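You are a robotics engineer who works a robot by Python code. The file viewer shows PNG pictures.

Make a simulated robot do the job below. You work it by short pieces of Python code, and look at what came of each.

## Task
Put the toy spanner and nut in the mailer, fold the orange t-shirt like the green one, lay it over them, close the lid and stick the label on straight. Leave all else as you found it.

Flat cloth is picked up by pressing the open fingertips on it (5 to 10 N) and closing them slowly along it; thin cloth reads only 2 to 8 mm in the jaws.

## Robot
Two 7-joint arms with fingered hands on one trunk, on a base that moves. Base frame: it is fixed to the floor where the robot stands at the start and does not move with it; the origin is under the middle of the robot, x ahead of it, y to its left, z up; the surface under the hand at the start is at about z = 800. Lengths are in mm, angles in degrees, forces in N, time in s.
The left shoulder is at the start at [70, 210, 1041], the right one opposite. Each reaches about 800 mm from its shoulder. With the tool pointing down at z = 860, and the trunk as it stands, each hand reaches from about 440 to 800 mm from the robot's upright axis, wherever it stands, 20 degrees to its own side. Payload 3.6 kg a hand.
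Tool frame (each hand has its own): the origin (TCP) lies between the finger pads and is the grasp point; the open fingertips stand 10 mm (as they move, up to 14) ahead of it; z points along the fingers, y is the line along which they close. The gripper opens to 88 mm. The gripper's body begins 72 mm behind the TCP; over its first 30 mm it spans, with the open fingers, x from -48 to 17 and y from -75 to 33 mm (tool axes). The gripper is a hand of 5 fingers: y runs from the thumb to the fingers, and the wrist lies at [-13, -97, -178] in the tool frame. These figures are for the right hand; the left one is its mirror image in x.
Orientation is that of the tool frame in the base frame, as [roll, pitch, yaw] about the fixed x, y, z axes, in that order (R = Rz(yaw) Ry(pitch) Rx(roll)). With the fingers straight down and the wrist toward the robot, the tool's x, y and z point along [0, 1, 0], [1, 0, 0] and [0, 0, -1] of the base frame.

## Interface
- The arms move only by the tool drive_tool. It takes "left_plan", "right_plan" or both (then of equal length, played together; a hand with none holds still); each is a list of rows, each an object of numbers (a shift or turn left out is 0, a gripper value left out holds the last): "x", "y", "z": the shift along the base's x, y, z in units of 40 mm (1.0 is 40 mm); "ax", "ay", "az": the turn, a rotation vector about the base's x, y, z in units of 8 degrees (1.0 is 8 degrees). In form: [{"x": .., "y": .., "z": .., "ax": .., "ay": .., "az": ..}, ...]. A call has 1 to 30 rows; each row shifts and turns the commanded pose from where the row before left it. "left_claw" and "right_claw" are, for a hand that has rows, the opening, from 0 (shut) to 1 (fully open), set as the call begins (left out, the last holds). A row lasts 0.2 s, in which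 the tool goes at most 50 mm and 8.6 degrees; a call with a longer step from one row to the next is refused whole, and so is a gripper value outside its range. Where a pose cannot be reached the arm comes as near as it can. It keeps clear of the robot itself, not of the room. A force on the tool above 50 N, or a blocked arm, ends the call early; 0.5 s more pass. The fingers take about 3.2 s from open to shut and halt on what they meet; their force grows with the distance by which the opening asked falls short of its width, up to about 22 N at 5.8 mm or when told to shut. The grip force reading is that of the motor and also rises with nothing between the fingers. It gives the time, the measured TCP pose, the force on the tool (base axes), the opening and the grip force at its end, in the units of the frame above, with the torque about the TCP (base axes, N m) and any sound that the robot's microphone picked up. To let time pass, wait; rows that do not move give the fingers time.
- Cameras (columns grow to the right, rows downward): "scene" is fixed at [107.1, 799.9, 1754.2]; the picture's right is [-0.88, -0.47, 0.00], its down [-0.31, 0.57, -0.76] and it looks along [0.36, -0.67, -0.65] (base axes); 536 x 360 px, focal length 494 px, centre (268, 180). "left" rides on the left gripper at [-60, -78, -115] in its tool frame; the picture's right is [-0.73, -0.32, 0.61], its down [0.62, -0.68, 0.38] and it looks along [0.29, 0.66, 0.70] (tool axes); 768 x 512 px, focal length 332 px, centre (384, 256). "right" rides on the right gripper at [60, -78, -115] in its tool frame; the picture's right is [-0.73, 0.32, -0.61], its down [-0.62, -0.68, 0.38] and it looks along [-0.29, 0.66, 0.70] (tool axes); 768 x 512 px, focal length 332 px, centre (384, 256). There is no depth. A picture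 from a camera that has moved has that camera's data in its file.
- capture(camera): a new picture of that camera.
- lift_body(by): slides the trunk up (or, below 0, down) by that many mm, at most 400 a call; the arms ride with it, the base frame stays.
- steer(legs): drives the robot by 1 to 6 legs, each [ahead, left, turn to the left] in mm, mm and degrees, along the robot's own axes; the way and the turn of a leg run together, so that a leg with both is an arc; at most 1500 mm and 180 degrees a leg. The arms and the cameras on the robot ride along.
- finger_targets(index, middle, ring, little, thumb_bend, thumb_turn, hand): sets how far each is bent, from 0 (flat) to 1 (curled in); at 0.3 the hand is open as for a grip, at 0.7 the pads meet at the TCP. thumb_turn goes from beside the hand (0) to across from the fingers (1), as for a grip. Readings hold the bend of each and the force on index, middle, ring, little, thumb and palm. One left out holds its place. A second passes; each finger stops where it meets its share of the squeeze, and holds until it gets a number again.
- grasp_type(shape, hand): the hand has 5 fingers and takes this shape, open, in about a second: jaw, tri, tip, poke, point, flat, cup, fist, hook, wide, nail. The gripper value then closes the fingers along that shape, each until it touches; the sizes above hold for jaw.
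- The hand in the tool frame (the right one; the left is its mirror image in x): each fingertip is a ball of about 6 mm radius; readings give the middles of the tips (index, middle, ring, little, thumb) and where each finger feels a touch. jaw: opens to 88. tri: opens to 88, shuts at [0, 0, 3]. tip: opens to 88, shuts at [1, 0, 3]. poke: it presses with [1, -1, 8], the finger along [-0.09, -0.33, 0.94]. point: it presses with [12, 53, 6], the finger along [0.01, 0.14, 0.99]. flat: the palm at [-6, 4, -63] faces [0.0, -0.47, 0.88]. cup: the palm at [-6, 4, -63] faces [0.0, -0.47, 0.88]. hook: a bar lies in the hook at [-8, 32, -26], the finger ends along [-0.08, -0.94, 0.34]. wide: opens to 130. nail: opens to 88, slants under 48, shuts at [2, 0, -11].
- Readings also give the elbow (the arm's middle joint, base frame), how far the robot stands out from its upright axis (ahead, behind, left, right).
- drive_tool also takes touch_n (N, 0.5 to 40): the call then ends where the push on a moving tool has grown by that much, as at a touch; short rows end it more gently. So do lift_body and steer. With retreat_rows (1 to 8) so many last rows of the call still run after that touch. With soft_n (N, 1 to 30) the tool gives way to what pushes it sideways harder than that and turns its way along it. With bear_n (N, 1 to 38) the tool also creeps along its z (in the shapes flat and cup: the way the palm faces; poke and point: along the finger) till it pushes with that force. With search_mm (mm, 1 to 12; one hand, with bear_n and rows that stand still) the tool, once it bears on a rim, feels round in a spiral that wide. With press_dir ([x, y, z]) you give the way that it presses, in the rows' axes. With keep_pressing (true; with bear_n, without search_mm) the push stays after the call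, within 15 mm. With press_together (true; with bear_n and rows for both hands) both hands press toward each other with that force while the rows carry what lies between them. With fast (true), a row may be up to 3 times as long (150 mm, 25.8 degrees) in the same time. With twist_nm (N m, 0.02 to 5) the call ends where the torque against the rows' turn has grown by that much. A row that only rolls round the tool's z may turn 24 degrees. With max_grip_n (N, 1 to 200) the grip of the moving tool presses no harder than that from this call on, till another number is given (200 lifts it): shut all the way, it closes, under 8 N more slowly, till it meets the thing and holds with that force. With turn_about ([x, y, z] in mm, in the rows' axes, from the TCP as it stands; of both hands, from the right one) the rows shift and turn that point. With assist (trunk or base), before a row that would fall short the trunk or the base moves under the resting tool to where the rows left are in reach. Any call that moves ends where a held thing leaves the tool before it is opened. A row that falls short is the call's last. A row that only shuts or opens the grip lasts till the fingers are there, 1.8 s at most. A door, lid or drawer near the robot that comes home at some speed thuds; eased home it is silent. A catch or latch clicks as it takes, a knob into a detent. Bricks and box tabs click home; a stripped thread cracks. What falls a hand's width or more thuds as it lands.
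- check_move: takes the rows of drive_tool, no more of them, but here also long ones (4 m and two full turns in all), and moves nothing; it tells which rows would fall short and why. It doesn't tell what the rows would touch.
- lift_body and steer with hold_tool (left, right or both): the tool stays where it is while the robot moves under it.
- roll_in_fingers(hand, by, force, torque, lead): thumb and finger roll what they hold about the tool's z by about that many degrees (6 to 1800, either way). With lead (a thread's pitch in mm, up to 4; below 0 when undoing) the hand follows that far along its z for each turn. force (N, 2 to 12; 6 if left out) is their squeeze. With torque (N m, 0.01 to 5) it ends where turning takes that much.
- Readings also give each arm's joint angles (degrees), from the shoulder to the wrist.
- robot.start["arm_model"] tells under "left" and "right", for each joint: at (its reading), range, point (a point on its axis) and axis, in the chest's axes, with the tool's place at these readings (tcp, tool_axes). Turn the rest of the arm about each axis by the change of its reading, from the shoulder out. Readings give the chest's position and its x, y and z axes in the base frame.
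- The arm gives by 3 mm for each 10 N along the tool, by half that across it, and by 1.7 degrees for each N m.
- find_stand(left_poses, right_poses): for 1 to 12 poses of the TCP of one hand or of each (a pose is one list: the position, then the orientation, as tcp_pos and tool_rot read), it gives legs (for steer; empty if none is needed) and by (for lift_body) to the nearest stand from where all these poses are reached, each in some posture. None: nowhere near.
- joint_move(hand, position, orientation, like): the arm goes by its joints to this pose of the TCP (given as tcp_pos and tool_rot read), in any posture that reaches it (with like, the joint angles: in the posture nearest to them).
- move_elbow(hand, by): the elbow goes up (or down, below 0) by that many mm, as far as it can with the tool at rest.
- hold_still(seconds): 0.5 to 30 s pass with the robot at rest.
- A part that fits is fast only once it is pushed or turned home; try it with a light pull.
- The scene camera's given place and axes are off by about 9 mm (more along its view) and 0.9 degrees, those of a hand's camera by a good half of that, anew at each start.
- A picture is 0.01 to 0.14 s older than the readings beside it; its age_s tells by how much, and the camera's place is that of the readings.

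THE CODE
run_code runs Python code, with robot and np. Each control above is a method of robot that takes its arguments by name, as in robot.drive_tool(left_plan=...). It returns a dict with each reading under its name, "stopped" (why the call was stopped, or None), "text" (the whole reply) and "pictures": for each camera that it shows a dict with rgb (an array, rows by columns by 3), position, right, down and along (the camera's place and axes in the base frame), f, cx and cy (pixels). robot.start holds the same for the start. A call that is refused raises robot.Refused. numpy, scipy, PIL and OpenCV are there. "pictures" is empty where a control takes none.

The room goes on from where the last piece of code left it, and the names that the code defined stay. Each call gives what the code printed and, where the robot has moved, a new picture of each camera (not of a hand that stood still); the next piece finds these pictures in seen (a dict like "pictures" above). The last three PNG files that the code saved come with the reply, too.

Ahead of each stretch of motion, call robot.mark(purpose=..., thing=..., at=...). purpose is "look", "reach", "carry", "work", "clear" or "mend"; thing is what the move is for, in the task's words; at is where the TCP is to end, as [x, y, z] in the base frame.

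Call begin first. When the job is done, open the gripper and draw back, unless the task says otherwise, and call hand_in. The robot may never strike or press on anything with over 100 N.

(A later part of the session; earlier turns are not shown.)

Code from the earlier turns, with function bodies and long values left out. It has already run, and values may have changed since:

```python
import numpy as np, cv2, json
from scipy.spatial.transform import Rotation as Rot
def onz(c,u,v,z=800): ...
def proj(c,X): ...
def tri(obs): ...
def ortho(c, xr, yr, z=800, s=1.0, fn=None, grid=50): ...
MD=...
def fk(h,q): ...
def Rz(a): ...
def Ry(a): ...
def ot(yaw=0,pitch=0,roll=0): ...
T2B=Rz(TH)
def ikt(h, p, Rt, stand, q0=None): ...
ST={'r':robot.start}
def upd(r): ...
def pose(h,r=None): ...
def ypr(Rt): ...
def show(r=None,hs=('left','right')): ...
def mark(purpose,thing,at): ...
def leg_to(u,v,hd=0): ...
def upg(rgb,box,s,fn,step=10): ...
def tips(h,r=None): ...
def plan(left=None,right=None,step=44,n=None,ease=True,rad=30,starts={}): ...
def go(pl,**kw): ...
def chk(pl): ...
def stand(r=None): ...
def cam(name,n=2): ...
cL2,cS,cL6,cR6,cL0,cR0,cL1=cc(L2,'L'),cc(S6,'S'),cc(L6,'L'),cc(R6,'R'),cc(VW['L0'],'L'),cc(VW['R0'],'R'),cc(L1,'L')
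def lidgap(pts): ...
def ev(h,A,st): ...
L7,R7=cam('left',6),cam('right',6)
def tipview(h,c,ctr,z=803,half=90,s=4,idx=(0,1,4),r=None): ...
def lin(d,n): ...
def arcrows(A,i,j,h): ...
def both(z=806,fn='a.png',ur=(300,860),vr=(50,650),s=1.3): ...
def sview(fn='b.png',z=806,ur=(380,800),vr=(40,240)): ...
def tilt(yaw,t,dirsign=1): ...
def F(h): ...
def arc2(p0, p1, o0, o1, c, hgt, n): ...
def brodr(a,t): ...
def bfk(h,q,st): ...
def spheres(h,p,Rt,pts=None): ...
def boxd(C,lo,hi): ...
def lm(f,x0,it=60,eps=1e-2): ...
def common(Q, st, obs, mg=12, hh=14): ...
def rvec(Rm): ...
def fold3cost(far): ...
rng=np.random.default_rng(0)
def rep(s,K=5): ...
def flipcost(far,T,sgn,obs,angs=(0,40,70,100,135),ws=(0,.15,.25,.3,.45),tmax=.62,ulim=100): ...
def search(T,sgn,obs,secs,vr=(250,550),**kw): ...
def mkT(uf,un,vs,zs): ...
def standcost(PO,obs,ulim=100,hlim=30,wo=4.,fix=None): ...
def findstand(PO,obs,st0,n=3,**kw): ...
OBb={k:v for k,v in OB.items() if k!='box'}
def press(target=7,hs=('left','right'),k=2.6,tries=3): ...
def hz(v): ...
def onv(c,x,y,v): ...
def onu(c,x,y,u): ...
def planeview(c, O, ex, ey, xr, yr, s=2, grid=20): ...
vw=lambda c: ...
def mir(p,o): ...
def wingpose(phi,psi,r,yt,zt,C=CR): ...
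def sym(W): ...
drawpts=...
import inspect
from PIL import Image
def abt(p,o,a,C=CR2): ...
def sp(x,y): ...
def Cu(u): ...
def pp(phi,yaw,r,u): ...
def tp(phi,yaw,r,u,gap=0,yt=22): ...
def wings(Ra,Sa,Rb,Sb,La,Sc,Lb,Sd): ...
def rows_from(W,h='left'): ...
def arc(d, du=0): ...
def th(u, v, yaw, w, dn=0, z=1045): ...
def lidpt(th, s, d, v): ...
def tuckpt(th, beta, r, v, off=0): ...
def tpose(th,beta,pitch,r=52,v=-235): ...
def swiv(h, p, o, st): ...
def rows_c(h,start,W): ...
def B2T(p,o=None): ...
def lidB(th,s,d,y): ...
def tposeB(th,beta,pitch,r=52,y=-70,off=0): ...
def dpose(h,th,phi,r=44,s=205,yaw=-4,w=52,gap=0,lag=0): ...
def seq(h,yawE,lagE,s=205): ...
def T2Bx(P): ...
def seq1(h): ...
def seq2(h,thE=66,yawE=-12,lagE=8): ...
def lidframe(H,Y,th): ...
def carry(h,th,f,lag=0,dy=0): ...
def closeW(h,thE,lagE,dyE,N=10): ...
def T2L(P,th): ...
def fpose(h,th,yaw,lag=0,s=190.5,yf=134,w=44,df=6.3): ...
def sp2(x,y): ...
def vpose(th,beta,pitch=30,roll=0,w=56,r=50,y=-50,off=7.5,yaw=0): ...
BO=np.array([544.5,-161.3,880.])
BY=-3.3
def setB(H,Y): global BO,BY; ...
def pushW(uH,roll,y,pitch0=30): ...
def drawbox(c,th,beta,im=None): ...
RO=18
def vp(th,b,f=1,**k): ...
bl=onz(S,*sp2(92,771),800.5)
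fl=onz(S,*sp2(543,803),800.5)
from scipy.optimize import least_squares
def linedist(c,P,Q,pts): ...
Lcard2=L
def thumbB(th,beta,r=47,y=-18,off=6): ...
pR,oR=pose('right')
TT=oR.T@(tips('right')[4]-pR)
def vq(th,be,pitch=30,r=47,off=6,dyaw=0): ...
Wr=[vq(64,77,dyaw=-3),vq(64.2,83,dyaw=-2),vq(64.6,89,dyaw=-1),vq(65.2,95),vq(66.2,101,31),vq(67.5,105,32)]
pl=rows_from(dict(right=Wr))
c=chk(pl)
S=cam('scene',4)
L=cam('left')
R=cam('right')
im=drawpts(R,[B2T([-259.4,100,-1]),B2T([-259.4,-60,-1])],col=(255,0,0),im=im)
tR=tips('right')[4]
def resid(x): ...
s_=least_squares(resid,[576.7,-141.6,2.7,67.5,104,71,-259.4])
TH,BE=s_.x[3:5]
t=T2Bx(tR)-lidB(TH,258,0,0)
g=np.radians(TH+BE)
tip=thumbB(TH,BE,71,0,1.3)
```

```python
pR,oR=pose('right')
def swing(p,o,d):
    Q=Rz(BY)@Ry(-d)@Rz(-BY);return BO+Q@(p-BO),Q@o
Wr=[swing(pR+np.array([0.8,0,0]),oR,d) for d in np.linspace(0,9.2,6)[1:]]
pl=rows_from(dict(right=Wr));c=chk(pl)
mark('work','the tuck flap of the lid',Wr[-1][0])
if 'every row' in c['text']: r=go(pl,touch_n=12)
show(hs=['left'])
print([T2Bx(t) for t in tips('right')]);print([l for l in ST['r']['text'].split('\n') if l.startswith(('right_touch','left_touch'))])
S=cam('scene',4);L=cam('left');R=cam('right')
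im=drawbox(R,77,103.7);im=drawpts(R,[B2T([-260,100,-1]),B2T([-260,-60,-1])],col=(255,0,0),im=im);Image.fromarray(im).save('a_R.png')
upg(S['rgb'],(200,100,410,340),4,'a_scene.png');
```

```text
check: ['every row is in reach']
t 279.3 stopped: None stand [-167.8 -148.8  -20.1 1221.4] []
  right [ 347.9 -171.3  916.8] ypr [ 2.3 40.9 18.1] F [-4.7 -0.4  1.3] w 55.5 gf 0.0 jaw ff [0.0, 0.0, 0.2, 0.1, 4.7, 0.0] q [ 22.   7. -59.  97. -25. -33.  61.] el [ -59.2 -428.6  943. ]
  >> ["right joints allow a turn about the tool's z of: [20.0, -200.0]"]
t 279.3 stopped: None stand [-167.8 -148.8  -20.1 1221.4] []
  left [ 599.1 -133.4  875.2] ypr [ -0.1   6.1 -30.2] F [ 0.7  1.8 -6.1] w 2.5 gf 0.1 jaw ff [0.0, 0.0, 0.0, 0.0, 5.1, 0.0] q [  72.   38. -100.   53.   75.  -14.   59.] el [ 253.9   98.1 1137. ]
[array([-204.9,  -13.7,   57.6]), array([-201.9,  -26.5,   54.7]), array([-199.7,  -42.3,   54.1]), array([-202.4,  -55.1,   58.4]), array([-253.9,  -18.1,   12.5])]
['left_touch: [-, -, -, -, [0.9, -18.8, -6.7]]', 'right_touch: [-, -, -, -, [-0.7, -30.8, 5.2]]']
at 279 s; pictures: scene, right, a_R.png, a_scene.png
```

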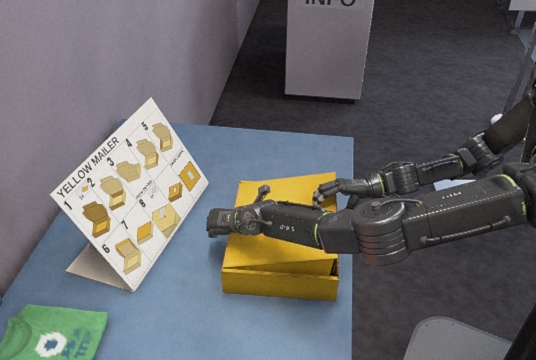

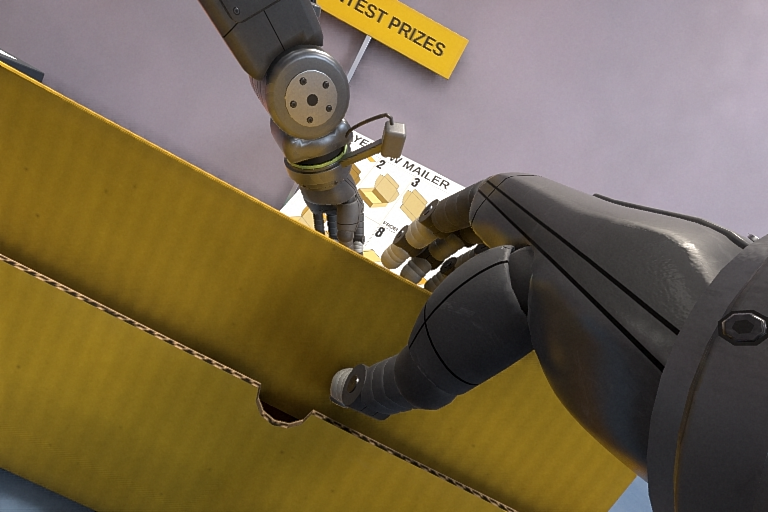

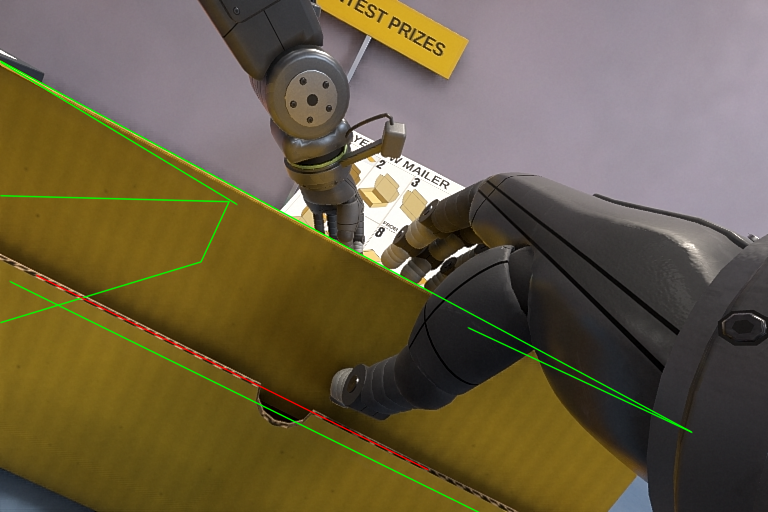

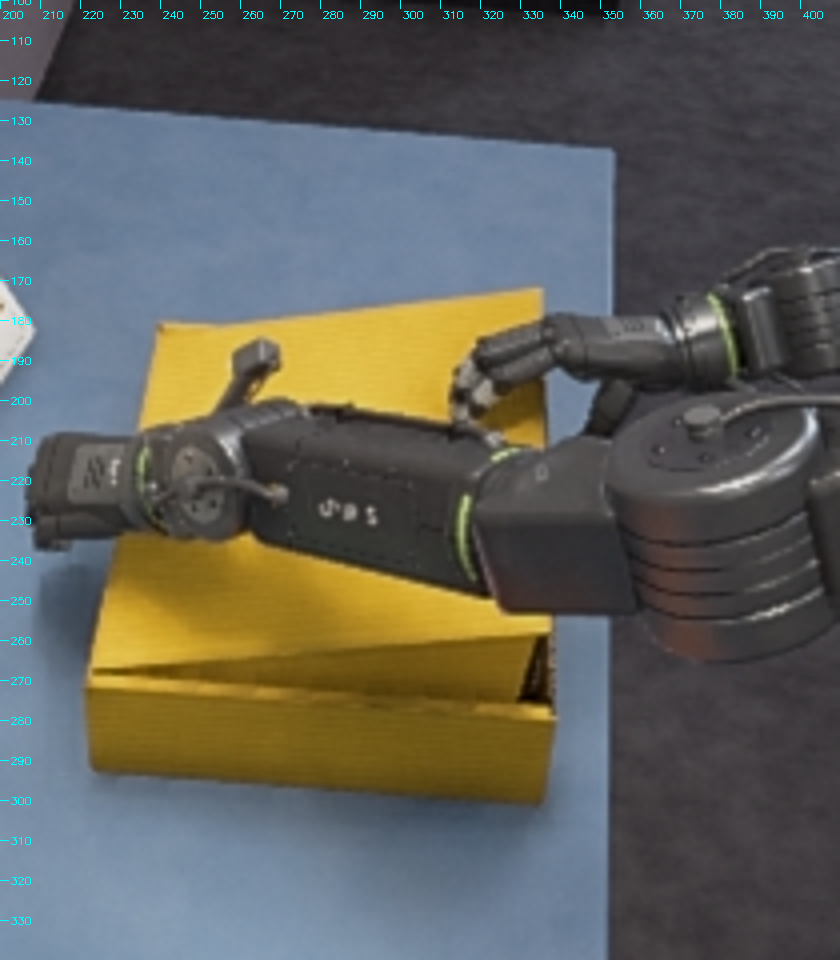

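```python
def ringpose(th,pitch,w,s=207,df=7.2):
    o=ot(0,pitch,RO);return B2T(lidB(th,s,-df,-42)-o@np.array([-24,w/2+6,0.5]),o)
print(ringpose(77,41,56)[0],pose('right')[0])
Wr=[ringpose(*a) for a in ((77.8,34,61),(78.8,27,66),(80,21,70),(81.8,17,70),(84,15,70),(86,15,70),(88,15,70),(89.3,15,70),(90.3,15,70),(91.3,15,70),(92.3,15,70))]
for (p,o),w in zip(Wr,(61,66)+(70,)*9): print(T2Bx(p+o@np.array([0,-w/2-6,2])))
pl=rows_from(dict(right=Wr));c=chk(pl)
mark('work','the lid',Wr[-3][0])
if 'every row' in c['text']: r=go(pl,touch_n=14,right_claw=0.8)
show(hs=['left'])
print([T2Bx(t) for t in tips('right')]);print([l for l in ST['r']['text'].split('\n') if l.startswith(('right_touch','left_touch'))])
S=cam('scene',4);L=cam('left');R=cam('right')
upg(S['rgb'],(200,100,410,340),4,'a_scene.png');
```

```text
[ 347.7 -171.9  917.2] [ 347.9 -171.3  916.8]
[-264.7  -18.7   14.9]
[-273.9  -18.7   17.2]
[-281.3  -18.7   19.2]
[-284.   -18.7   18.4]
[-285.9  -18.7   13.4]
[-286.7  -18.7    6.2]
[-287.4  -18.7   -1. ]
[-287.7  -18.7   -5.7]
[-287.8  -18.7   -9.3]
[-287.9  -18.7  -12.9]
[-287.9  -18.7  -16.6]
check: ['every row is in reach']
t 282.4 stopped: None stand [-168.3 -148.9  -20.1 1221.3] []
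  right [ 330.7 -172.5  878.7] ypr [ 3.  16.  17.6] F [-2.7  0.   5.7] w 71.6 gf 0.2 jaw ff [0.1, 1.0, 5.4, 0.0, 0.0, 0.0] q [ 32.   8. -63.  96.   6. -54.  53.] el [ -16.9 -444.   969. ]
  >> ["right joints allow a turn about the tool's z of: [40.0, -40.0]"]
t 282.4 stopped: None stand [-168.3 -148.9  -20.1 1221.3] []
  left [ 598.3 -133.5  874.2] ypr [ -0.2   6.2 -30.2] F [-4.   1.2 -8.5] w 4.7 gf 0.0 jaw ff [0.0, 0.0, 0.0, 0.0, 0.0, 0.1] q [  72.   38. -100.   53.   74.  -14.   59.] el [ 253.9   98.1 1136. ]
[array([-207.1,  -12.6,    8.9]), array([-207.8,  -26.7,    4.3]), array([-205.9,  -41.6,    3.9]), array([-208.6,  -56.4,   10.8]), array([-287.4,  -18.3,  -15.8])]
['right_touch: [-, [-13.6, 41.7, 10.6], [-25.2, 43.3, 6.8], -, -]']
at 282 s; pictures: scene, right, a_scene.png
```

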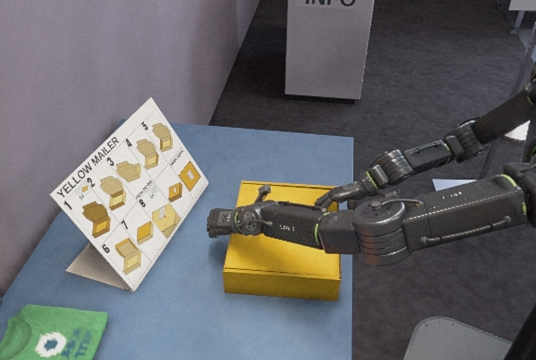

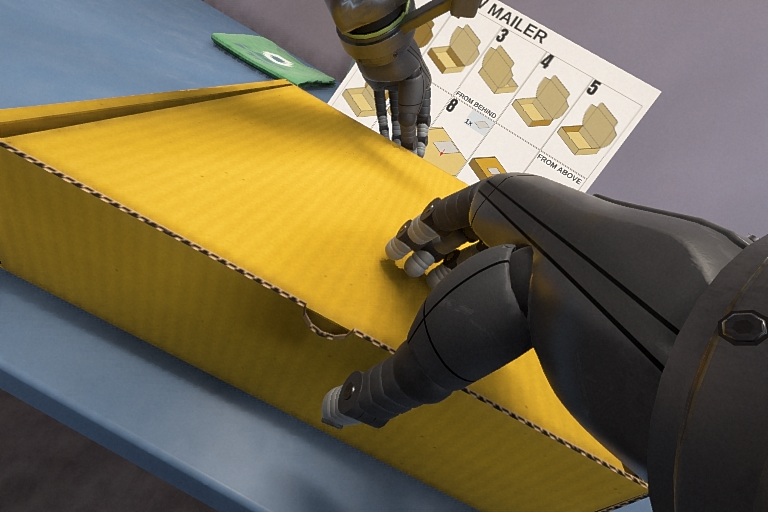

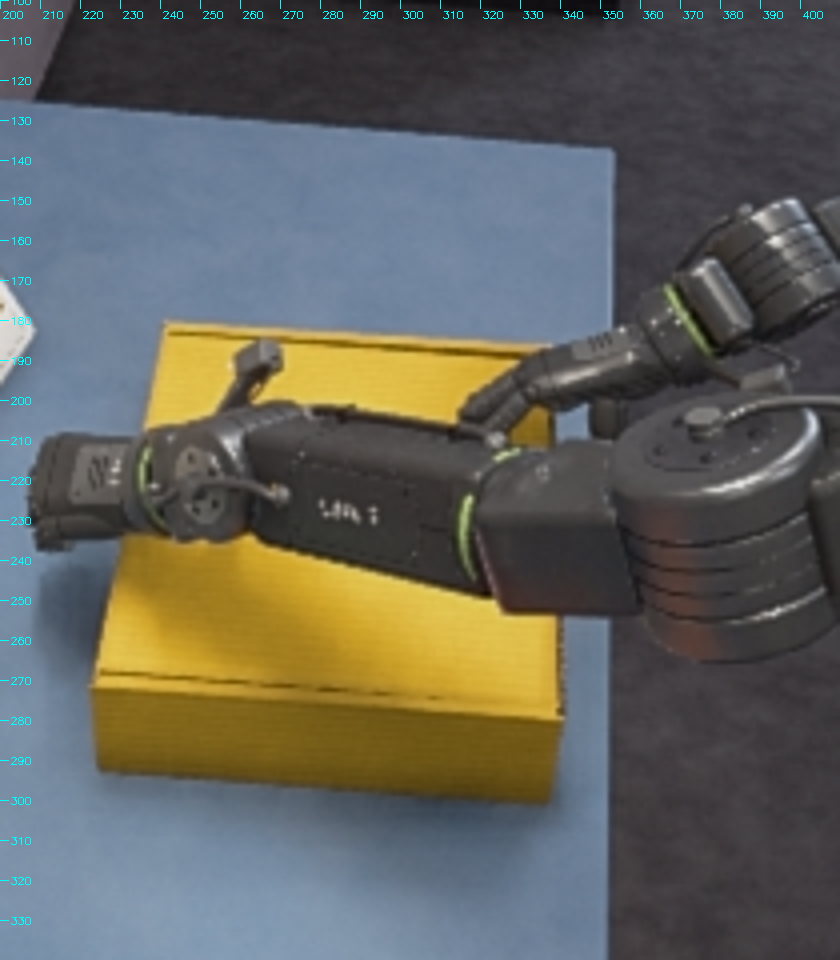

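```python
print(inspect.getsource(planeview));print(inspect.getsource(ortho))
upg(Lcard2['rgb'],(290,10,620,240),4,'a_card.png',step=20)
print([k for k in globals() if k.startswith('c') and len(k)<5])
for n_,c_ in (('cL6',cL6),('L7',L7),('R7',R7)):
    print(n_,np.round(c_['position']),proj(c_,np.array([[730,594,877.]])))
Image.fromarray(cL6['rgb']).save('a_L6.png');Image.fromarray(L7['rgb']).save('a_L7.png')
```

```text
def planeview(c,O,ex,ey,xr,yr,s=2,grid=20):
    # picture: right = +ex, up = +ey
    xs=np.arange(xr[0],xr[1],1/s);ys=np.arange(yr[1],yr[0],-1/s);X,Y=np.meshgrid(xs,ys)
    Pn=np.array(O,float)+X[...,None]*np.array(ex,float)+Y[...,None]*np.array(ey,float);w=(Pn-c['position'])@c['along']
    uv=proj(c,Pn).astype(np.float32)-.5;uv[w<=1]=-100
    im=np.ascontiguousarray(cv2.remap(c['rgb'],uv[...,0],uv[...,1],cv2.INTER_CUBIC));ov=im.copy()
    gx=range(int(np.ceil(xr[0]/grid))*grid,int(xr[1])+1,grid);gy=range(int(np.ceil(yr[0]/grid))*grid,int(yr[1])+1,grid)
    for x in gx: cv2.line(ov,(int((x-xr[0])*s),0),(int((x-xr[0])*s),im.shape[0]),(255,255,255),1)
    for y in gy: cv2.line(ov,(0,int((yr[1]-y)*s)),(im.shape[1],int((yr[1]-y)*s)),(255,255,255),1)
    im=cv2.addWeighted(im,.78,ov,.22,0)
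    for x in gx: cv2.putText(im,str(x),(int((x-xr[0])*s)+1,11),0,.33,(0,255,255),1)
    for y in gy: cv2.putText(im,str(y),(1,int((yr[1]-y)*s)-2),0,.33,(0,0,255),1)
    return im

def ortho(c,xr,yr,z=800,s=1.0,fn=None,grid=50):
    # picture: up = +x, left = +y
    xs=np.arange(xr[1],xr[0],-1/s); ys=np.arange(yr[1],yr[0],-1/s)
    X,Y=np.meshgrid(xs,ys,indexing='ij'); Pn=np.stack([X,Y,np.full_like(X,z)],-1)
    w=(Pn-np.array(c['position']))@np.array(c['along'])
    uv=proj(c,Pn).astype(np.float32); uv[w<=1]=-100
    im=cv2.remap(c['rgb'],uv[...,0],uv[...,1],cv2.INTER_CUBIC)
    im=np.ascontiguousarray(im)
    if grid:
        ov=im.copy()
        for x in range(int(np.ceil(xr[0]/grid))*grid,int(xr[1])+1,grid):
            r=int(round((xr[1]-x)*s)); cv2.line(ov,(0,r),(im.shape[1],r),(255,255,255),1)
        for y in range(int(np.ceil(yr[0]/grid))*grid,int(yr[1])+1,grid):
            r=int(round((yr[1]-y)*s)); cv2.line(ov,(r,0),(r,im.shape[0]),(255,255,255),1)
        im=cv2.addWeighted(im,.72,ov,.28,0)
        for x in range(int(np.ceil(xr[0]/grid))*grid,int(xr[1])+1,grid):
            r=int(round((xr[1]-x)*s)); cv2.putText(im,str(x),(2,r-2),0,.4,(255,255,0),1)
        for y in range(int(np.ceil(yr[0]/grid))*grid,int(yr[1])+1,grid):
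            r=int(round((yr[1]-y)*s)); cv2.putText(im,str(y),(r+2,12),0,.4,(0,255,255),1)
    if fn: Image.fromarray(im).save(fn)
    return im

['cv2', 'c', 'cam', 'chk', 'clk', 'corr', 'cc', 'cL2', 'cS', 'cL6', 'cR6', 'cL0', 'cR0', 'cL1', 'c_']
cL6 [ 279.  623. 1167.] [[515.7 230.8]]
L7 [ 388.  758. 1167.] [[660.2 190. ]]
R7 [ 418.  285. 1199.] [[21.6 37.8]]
at 282 s; pictures: a_card.png, a_L6.png, a_L7.png
```

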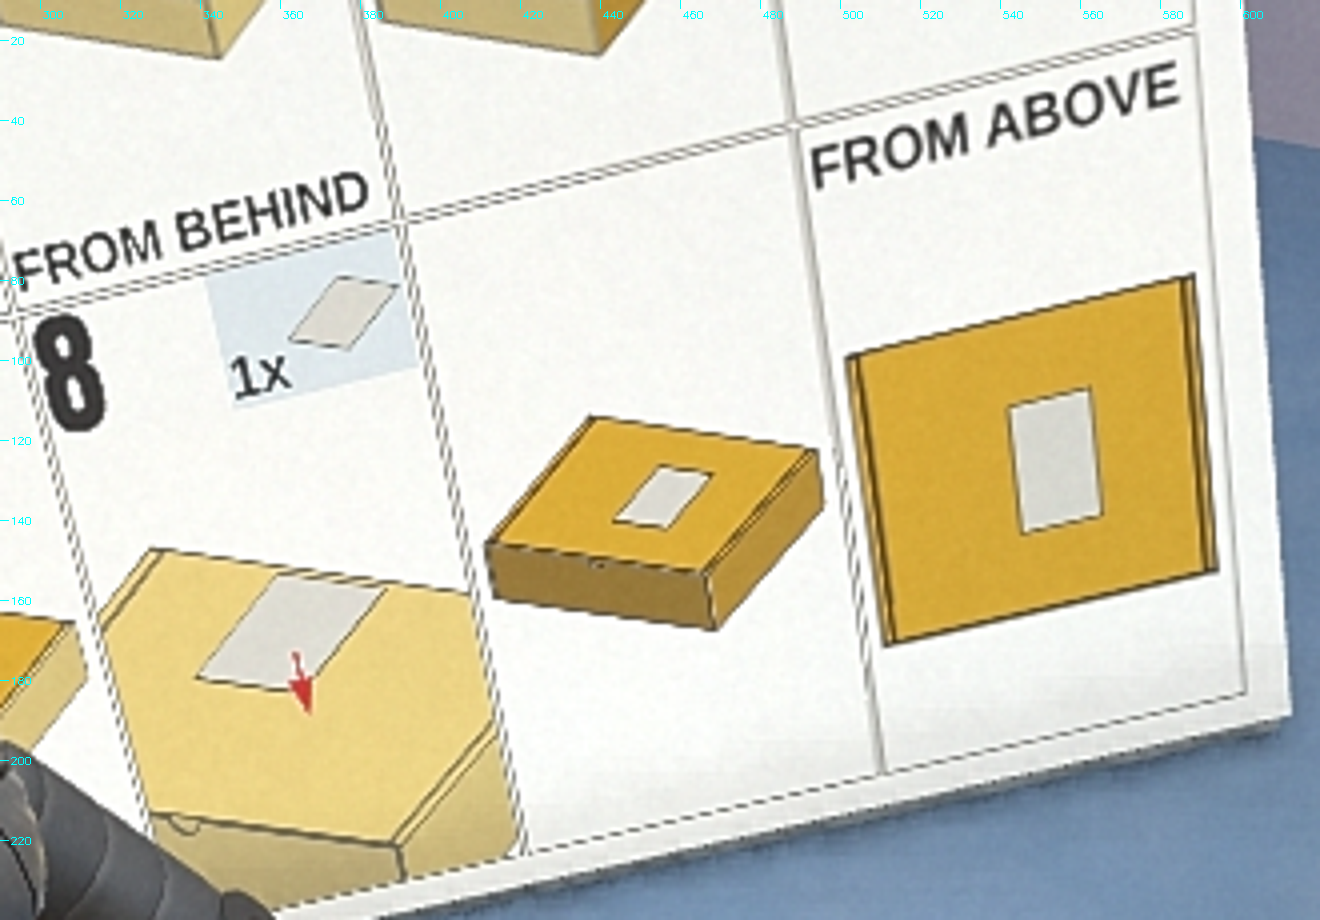

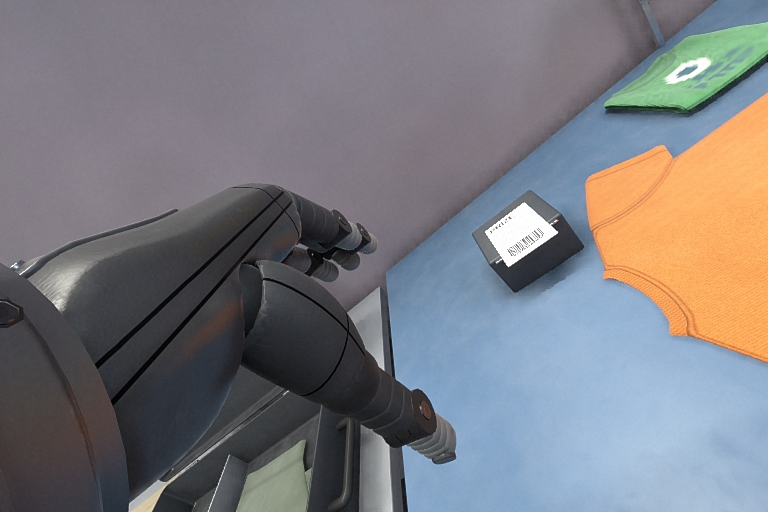

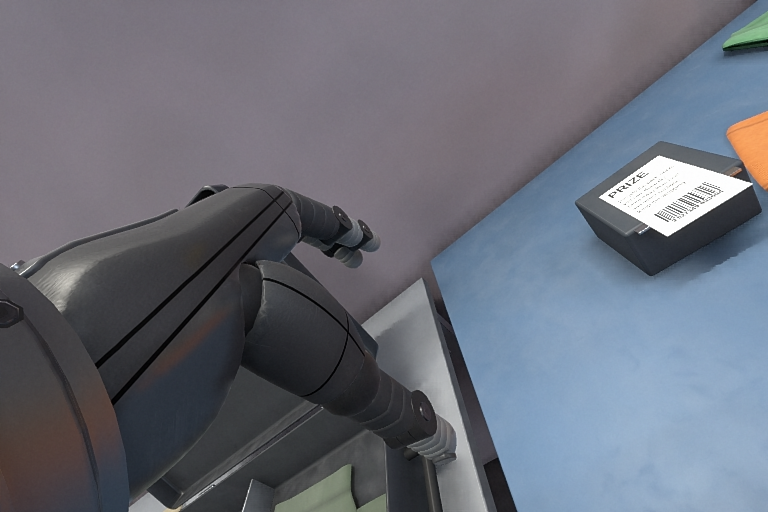

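```python
def hom(src,pts):
    dst=np.float32([[-160.5,132],[160.5,132],[160.5,-132],[-160.5,-132]]);Hm=cv2.getPerspectiveTransform(np.float32(src),dst)
    q=cv2.perspectiveTransform(np.float32([pts]),Hm)[0];return q,q.mean(0)
print(hom([(846,357),(1194,273),(1217,571),(884,648)],[(1007,407),(1089,386),(1102,515),(1023,536)]))
print(hom([(589,416),(818,449),(708,573),(485,541)],[(660,466),(714,473),(668,529),(613,521)]))
upg(L7['rgb'],(560,125,768,290),5,'a_L7.png',step=20);upg(cL6['rgb'],(460,180,600,300),7,'a_L6.png',step=20);upg(R7['rgb'],(0,0,140,120),7,'a_R7.png',step=20);
```

```text
(array([[-19.6,  56.7],
       [ 57. ,  57.9],
       [ 57.8, -57.5],
       [-17.6, -59.7]], dtype=float32), array([19.4, -0.6], dtype=float32))
(array([[-18.6,  58.4],
       [ 56.9,  59.9],
       [ 60.3, -58.3],
       [-18.4, -58.1]], dtype=float32), array([20. ,  0.4], dtype=float32))
at 282 s; pictures: a_L7.png, a_L6.png, a_R7.png
```

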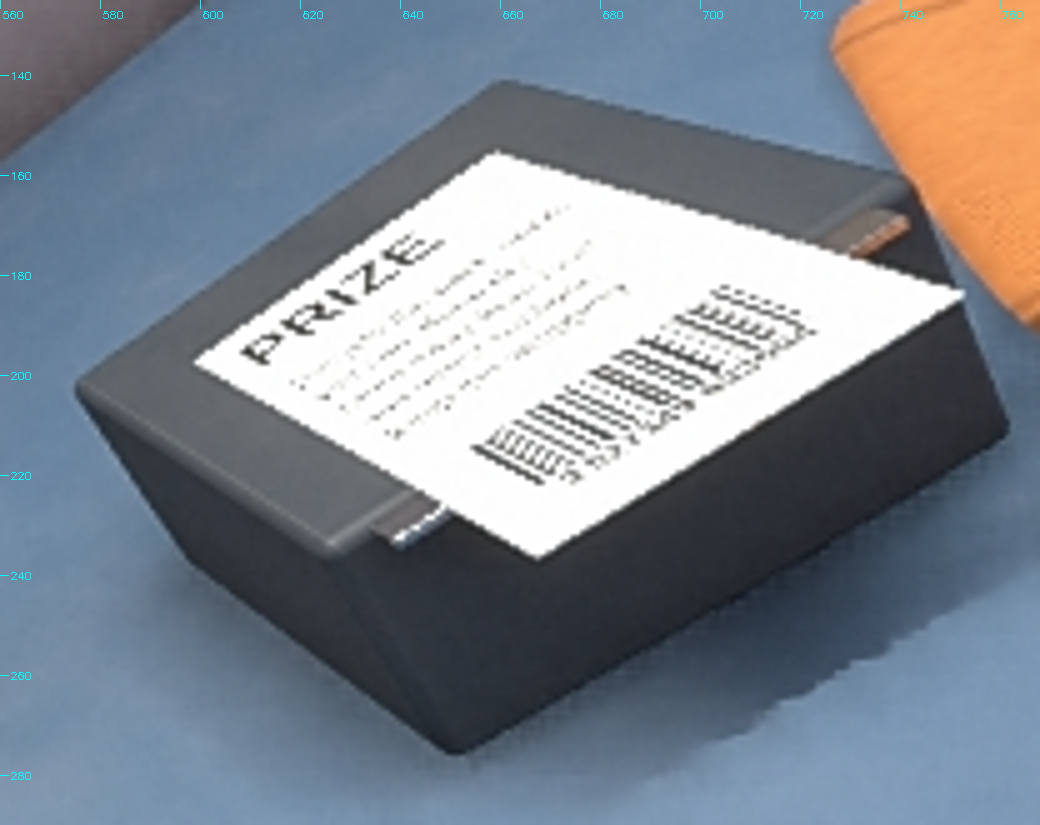

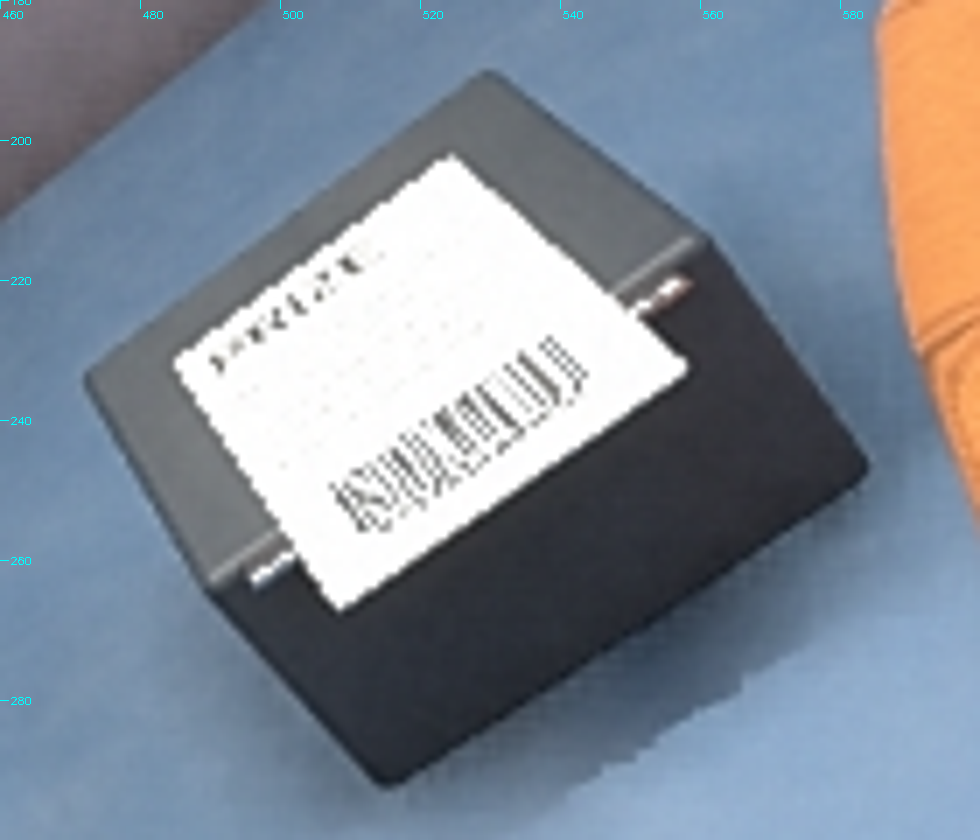

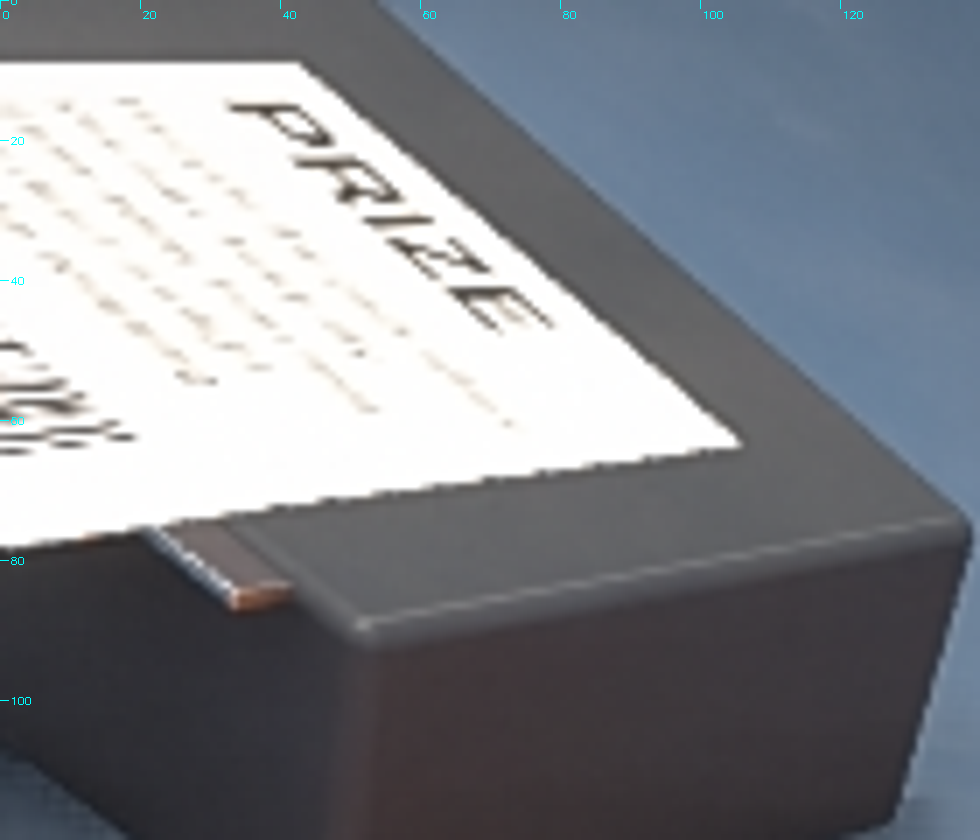

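```python
def p7(x,y): return 560+x/5,125+y/5
def p6(x,y): return 460+x/7,180+y/7
def r7(x,y): return x/7,y/7
print('far left',tri([(L7,*p7(193,362)),(cL6,*p6(172,362)),(R7,*r7(300,62))]))
print('far right',tri([(L7,*p7(497,150)),(cL6,*p6(450,153)),(R7,*r7(743,446))]))
print('near left',tri([(L7,*p7(539,559)),(cL6,*p6(339,611))]))
print('near right',tri([(L7,*p7(967,295)),(cL6,*p6(690,368))]))
for z in (874,877):print(z,[onz(L7,*p7(*q),z) for q in ((193,362),(497,150),(967,295),(539,559))])
print(OBb if 'OBb' in globals() else None)
def fl(pitch,yaw=0,roll=0): return ot(yaw,pitch,roll)@Rz(180)
```

```text
far left (array([787.6, 629.7, 875. ]), [array([-0.1, -0.1]), array([0.2, 0.2]), array([ 0. , -0.4])])
far right (array([783.5, 552.6, 875.6]), [array([-0.2,  0.1]), array([0.4, 0.1]), array([ 0. , -0.5])])
near left (array([671.3, 634.8, 874.8]), [array([-0.1, -0.1]), array([-0.,  0.])])
near right (array([668.4, 558.1, 874.8]), [array([-0.1, -0.1]), array([0., 0.])])
874 [array([788.8, 629.3, 874. ]), array([785.5, 551.3, 874. ]), array([669.1, 557.6, 874. ]), array([672.1, 634.4, 874. ])]
877 [array([784.7, 630.6, 877. ]), array([781.5, 553.4, 877. ]), array([666.2, 559.7, 877. ]), array([669.2, 635.7, 877. ])]
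{'table': ((272, -670, 700), (1070, 910, 803)), 'printer': ((668, 534, 700), (810, 657, 877)), 'lid': ((578, -378, 700), (588, 56, 1205)), 'card': ((770, -380, 700), (980, 45, 1100)), 'wl': ((321, -11, 700), (585, 0, 878)), 'wr': ((321, -321, 700), (585, -310, 878)), 'wf': ((321, -321, 700), (325, 0, 878))}
at 282 s; pictures: none, as the robot has not moved
```

```python
OBc={'table':OBb['table'],'printer':((700,534,700),(810,657,870)),'card':OBb['card'],'box':((312,-305,700),(590,22,880))}
PK=[(np.array([679,596,875.]),fl(85,-2.6)),(np.array([610,599,900.]),fl(80,-2.6))]
PLc=[B2T([-172,-20,42],fl(68)),B2T([-230,-20,70],fl(68))]
def best(h,A,st,n=12):
    out=[]
    for i in range(n):
        q0=np.array([40,25,-50,70,rng.uniform(-160,160),rng.uniform(-50,50),rng.uniform(-170,170)])
        q=q0;Q=[];E=[]
        for p,o in A:
            q,e=ikt(h,p,o,st,q);Q.append(q);E.append(e)
        Q=np.array(Q);m=np.minimum(Q-MD[h]['rng'][:,0],MD[h]['rng'][:,1]-Q).min()
        if max(E)<1:out.append((round(m),np.round(Q[0]).astype(int).tolist()))
    out.sort(reverse=True);return out[:1]+[o for o in out[1:] if abs(o[1][4]-out[0][1][4])>90][:1]
for st in ([-20,330,0,1221],[20,200,15,1221],[40,100,20,1221],[60,50,25,1221],[0,250,0,1221]):
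    print('pick',st,best('left',PK,np.array(st,float)))
for st in ([-167,-149,-20,1221],[-140,-160,0,1221],[-140,-250,0,1221],[-100,0,-25,1221],[-60,100,-25,1221],[0,150,-10,1221]):
    print('place',st,best('left',PLc,np.array(st,float)))
```

```text
pick [-20, 330, 0, 1221] [(38, [65, 40, -94, 71, 29, -31, -114]), (13, [54, 39, -73, 71, -151, 36, 51])]
pick [20, 200, 15, 1221] [(35, [67, 30, -95, 54, -116, 19, 24]), (30, [77, 28, -117, 54, 66, -10, -141])]
pick [40, 100, 20, 1221] [(22, [70, 20, -106, 24, -36, 22, -52]), (17, [57, 15, -35, 24, 70, -35, 137])]
pick [60, 50, 25, 1221] []
pick [0, 250, 0, 1221] [(47, [64, 50, -94, 72, 35, -24, -121]), (22, [50, 48, -69, 72, -142, 30, 41])]
place [-167, -149, -20, 1221] [(12, [95, 31, -123, 107, 52, -68, -67]), (12, [94, 32, -122, 107, -129, 69, 113])]
place [-140, -160, 0, 1221] [(16, [94, 6, -121, 95, -123, 64, 107]), (16, [93, 7, -120, 95, 56, -65, -74])]
place [-140, -250, 0, 1221] [(14, [92, 24, -119, 106, -131, 64, 102]), (14, [90, 25, -117, 106, 48, -66, -80])]
place [-100, 0, -25, 1221] [(13, [100, 5, -129, 96, -113, 68, 129]), (13, [99, 6, -128, 96, 66, -68, -52])]
place [-60, 100, -25, 1221] [(6, [95, -12, -124, 75, 74, -71, -57]), (6, [95, -12, -125, 75, -105, 71, 123])]
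place [0, 150, -10, 1221] []
at 282 s; pictures: none, as the robot has not moved
```

```python
stP=np.array([-10,200,8,1221.]);st0=stand()
print(best('left',PK,stP))
def rel(w,sa,sb):
    Q=Rz(sb[2]-sa[2]);p=np.array([sb[0],sb[1],0])+Q@(w[0]-[sa[0],sa[1],0]);return p,Q@w[1]
TP=(np.array([575,592,985.]),fl(70,-2.6))
TP0=rel(TP,stP,st0);print(TP0[0],ypr(TP0[1]))
pL,oL=pose('left');pR,oR=pose('right')
q0=np.array(ST['r']['left_joint angles'],float)
w1=(pL+[6,2,50],oL);q1,e=ikt('left',*w1,st0,q0);q2,e2=ikt('left',*TP0,st0,np.array([75,35,-100,70,50,-35,-115.]));print(q1,q2,e,e2)
def fkT(h,q,st):
    p,Rt,pts=fk(h,q);Q=Rz(st[2]);O=np.array([st[0],st[1],st[3]]);return O+Q@p,Q@Rt,pts@Q.T+O
Wl=[w1]
for t in np.linspace(0,1,9)[1:]:
    _,o,_=fkT('left',q1+(q2-q1)*t,st0);f=1-(1-t)**2
    p=w1[0]+(TP0[0]-w1[0])*np.array([t,t,f]);Wl.append((p,o))
Wl[-1]=TP0
for p,o in [pose('left')]+Wl:
    C,rad=spheres('left',p,o);print(p,'box',int((boxd(C,*OBc['box'])-rad).min()),'card',int((boxd(C,*OBc['card'])-rad).min()))
Wr=[(pR+[0,0,30],oR),(pR+[20,-70,110],ot(-5,15,25))]
pl=plan(left=Wl,right=Wr,rad=10);print(len(pl['left_plan']));c=chk(pl)
```

```text
[(37, [67, 36, -95, 52, -112, 17, 22]), (25, [76, 34, -116, 52, 73, -10, -147])]
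[532.4 -78.3 985. ] [149.3 -70.    0. ]
[ 72.1  41.4 -89.4  57.6  72.1 -22.5  54.9] [  88.    58.4 -102.7   93.1   70.2  -46.6 -146.6] 0.0001487040841856128 0.0075557786520170115
[ 598.3 -133.5  874.2] box 0 card 130
[ 604.3 -131.5  924.2] box 50 card 124
[ 595.3 -124.8  938.5] box 64 card 132
[ 586.3 -118.2  950.8] box 78 card 145
[ 577.3 -111.5  961.2] box 90 card 169
[ 568.3 -104.9  969.8] box 86 card 192
[559.3 -98.2 976.5] box 80 card 214
[550.4 -91.6 981.2] box 74 card 219
[541.4 -84.9 984. ] box 71 card 226
[532.4 -78.3 985. ] box 71 card 236
32
Traceback (most recent call last):
  File "code149", line 20, in <module>
    pl=plan(left=Wl,right=Wr,rad=10);print(len(pl['left_plan']));c=chk(pl)
                                                                   ~~~^^^^
  File "code11", line 3, in chk
    r=robot.check_move(**pl);print('check:',[l for l in r['text'].split('\n') if 'fingertips' not in l]);return r
Refused: the rows must be a list of 1 to 30 entries
at 282 s; pictures: none, as the robot has not moved
```

```python
w1=(pL+[2,10,95],oL);q1,e=ikt('left',*w1,st0,q0)
for t in np.linspace(0,1,11):
    p,o,pts=fkT('left',q1+(q2-q1)*t,st0);C,rad=spheres('left',p,o,pts);print(np.round(p),'box',int((boxd(C,*OBc['box'])-rad).min()),'card',int((boxd(C,*OBc['card'])-rad).min()))
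Wr=[(pR+[0,0,25],oR),(pR+[15,-75,105],ot(-8,18,28))]
pl=plan(left=[(pL+[6,2,30],oL),w1],right=Wr,rad=20,step=36);print(len(pl['left_plan']));c=chk(pl)
mark('clear','the lid',Wr[-1][0])
if 'every row' in c['text']: r=go(pl)
S=cam('scene',4);L=cam('left');R=cam('right')
upg(S['rgb'],(200,100,410,340),4,'a_scene.png');
```

```text
[ 600. -123.  969.] box 95 card 128
[ 589. -113.  963.] box 88 card 140
[ 580. -101.  958.] box 85 card 149
[574. -88. 957.] box 86 card 162
[570. -77. 959.] box 86 card 180
[568. -68. 963.] box 80 card 193
[565. -63. 969.] box 75 card 206
[561. -62. 975.] box 72 card 209
[555. -66. 980.] box 70 card 213
[546. -71. 984.] box 70 card 222
[532. -78. 985.] box 71 card 236
5
check: ['every row is in reach']
t 284.9 stopped: None stand [-166.8 -149.2  -20.1 1221.4] []
  left [ 600.6 -124.7  968.6] ypr [ -0.2   6.2 -30.2] F [-3.7  1.1 -8.1] w 4.7 gf 0.1 jaw ff [0.1, 0.0, 0.0, 0.0, 0.0, 0.1] q [ 81.  46. -97.  66.  72. -25.  62.] el [ 251.7  136.1 1182. ]
  right [ 346.3 -247.3  980.9] ypr [-7.7 17.7 28.2] F [-0.7  1.1  0.1] w 71.3 gf 0.1 jaw ff [0.1, 0.0, 0.1, 0.1, 0.0, 0.0] q [ 36.  16. -51. 109.  16. -60.  57.] el [ -18.9 -493.3  988. ]
  >> ["left joints allow a turn about the tool's z of: [0.0, -80.0]", "right joints allow a turn about the tool's z of: [20.0, -50.0]"]
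at 285 s; pictures: scene, right, left, a_scene.png
```

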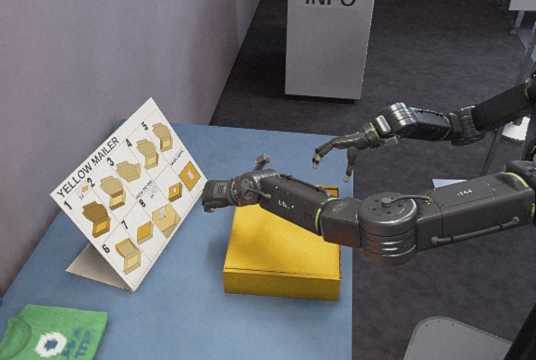

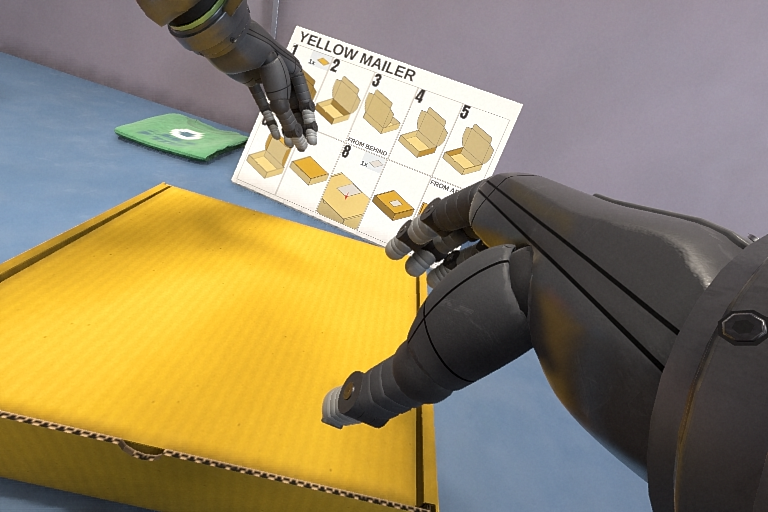

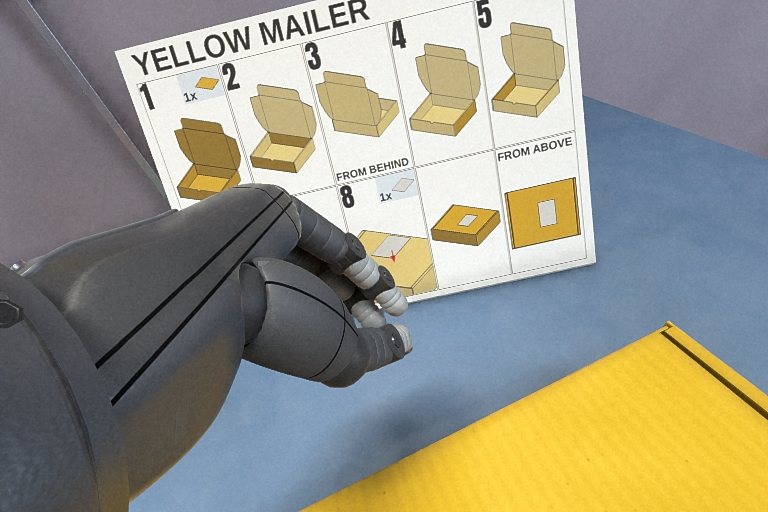

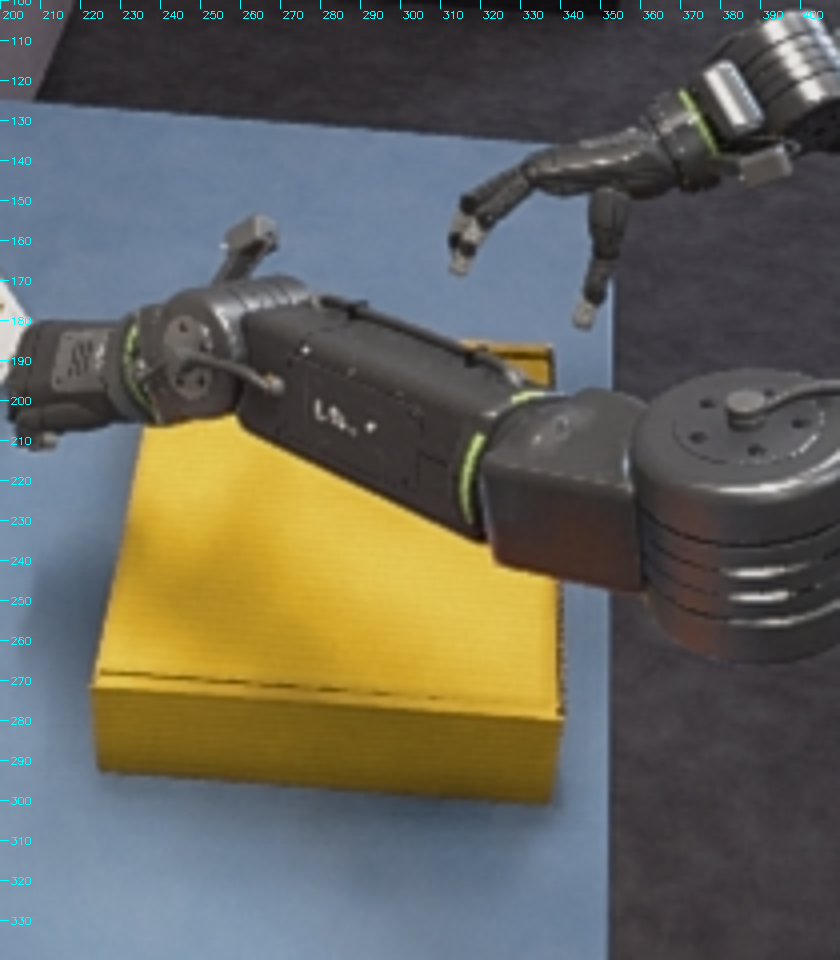

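```python
Sclosed,Lclosed,Rclosed=S,L,R
def jm(h,w,like=None):
    kw=dict(hand=h,position=[float(x) for x in T2B@w[0]],orientation=[float(x) for x in Rot.from_matrix(T2B@w[1]).as_euler('xyz',degrees=True)])
    if like is not None:kw['like']=[float(x) for x in like]
    r=upd(robot.joint_move(**kw));show(hs=[h]);return r
mark('reach','the label',[679,596,875])
r=jm('left',TP0,like=q2)
if not r['stopped'] and np.linalg.norm(pose('left')[0]-TP0[0])<10:
    r=upd(robot.steer(legs=[leg_to(*stP[:3])]));show()
S=cam('scene',4);L=cam('left');R=cam('right')
```

```text
t 288.3 stopped: None stand [-167.  -149.   -20.1 1222.8] []
  left [532.1 -78.3 985. ] ypr [149.2 -69.9   0. ] F [0.7 0.9 3.2] w 4.7 gf 0.1 jaw ff [0.0, 0.0, 0.0, 0.1, 0.0, 0.0] q [  87.   59. -100.   94.   69.  -48. -147.] el [ 222.4  195.8 1207. ]
t 291.5 stopped: None stand [ -10.6  199.6    8.1 1222.8] []
  left [572.4 591.8 985. ] ypr [177.4 -69.9   0. ] F [-0.   1.7  3.9] w 4.7 gf 0.1 jaw ff [0.0, 0.0, 0.1, 0.0, 0.1, 0.0] q [  87.   59. -100.   94.   69.  -48. -147.] el [ 170.6  688.1 1207. ]
  right [488.5 355.4 981. ] ypr [20.5 17.7 28.2] F [-0.4  0.7 -0.1] w 71.3 gf 0.1 jaw ff [0.0, 0.0, 0.0, 0.0, 0.1, 0.0] q [ 36.  16. -51. 109.  16. -60.  57.] el [282.5 -33.7 989. ]
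at 292 s; pictures: scene, right, left
```

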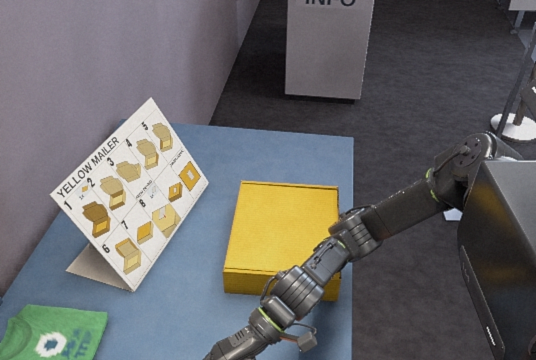

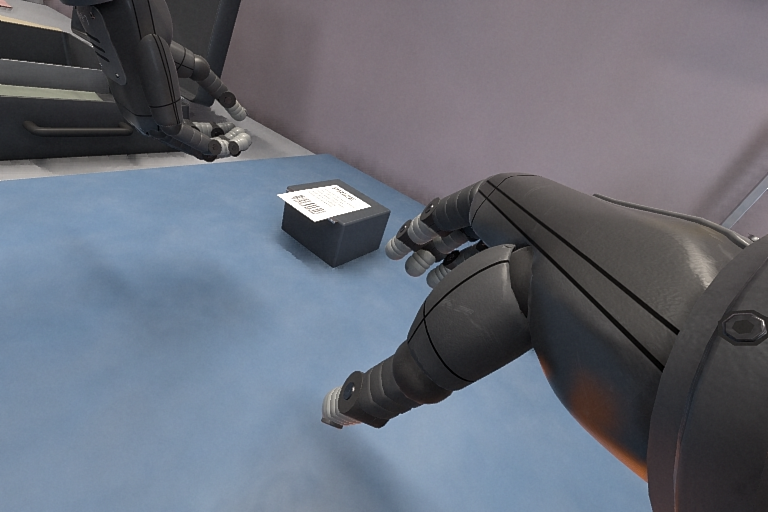

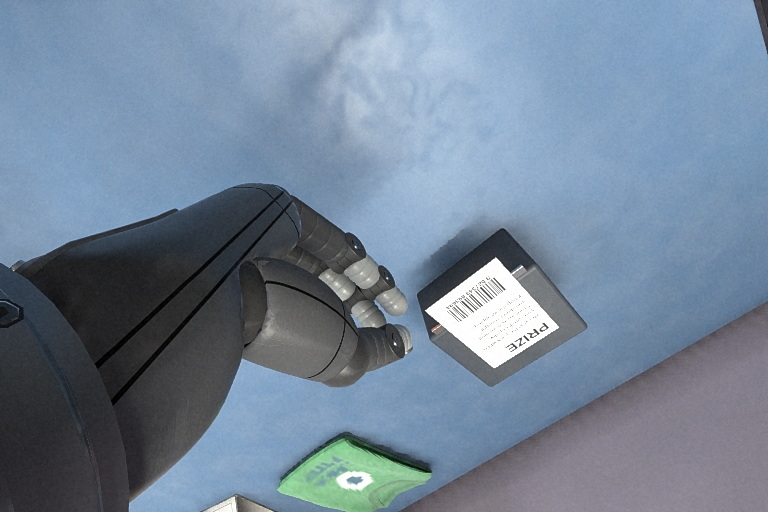

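```python
upg(L['rgb'],(405,220,600,395),6,'a_L.png');upg(R['rgb'],(265,165,405,275),8,'a_R.png');Lp,Rp=L,R;Sp=S
```

```text
at 292 s; pictures: a_L.png, a_R.png
```

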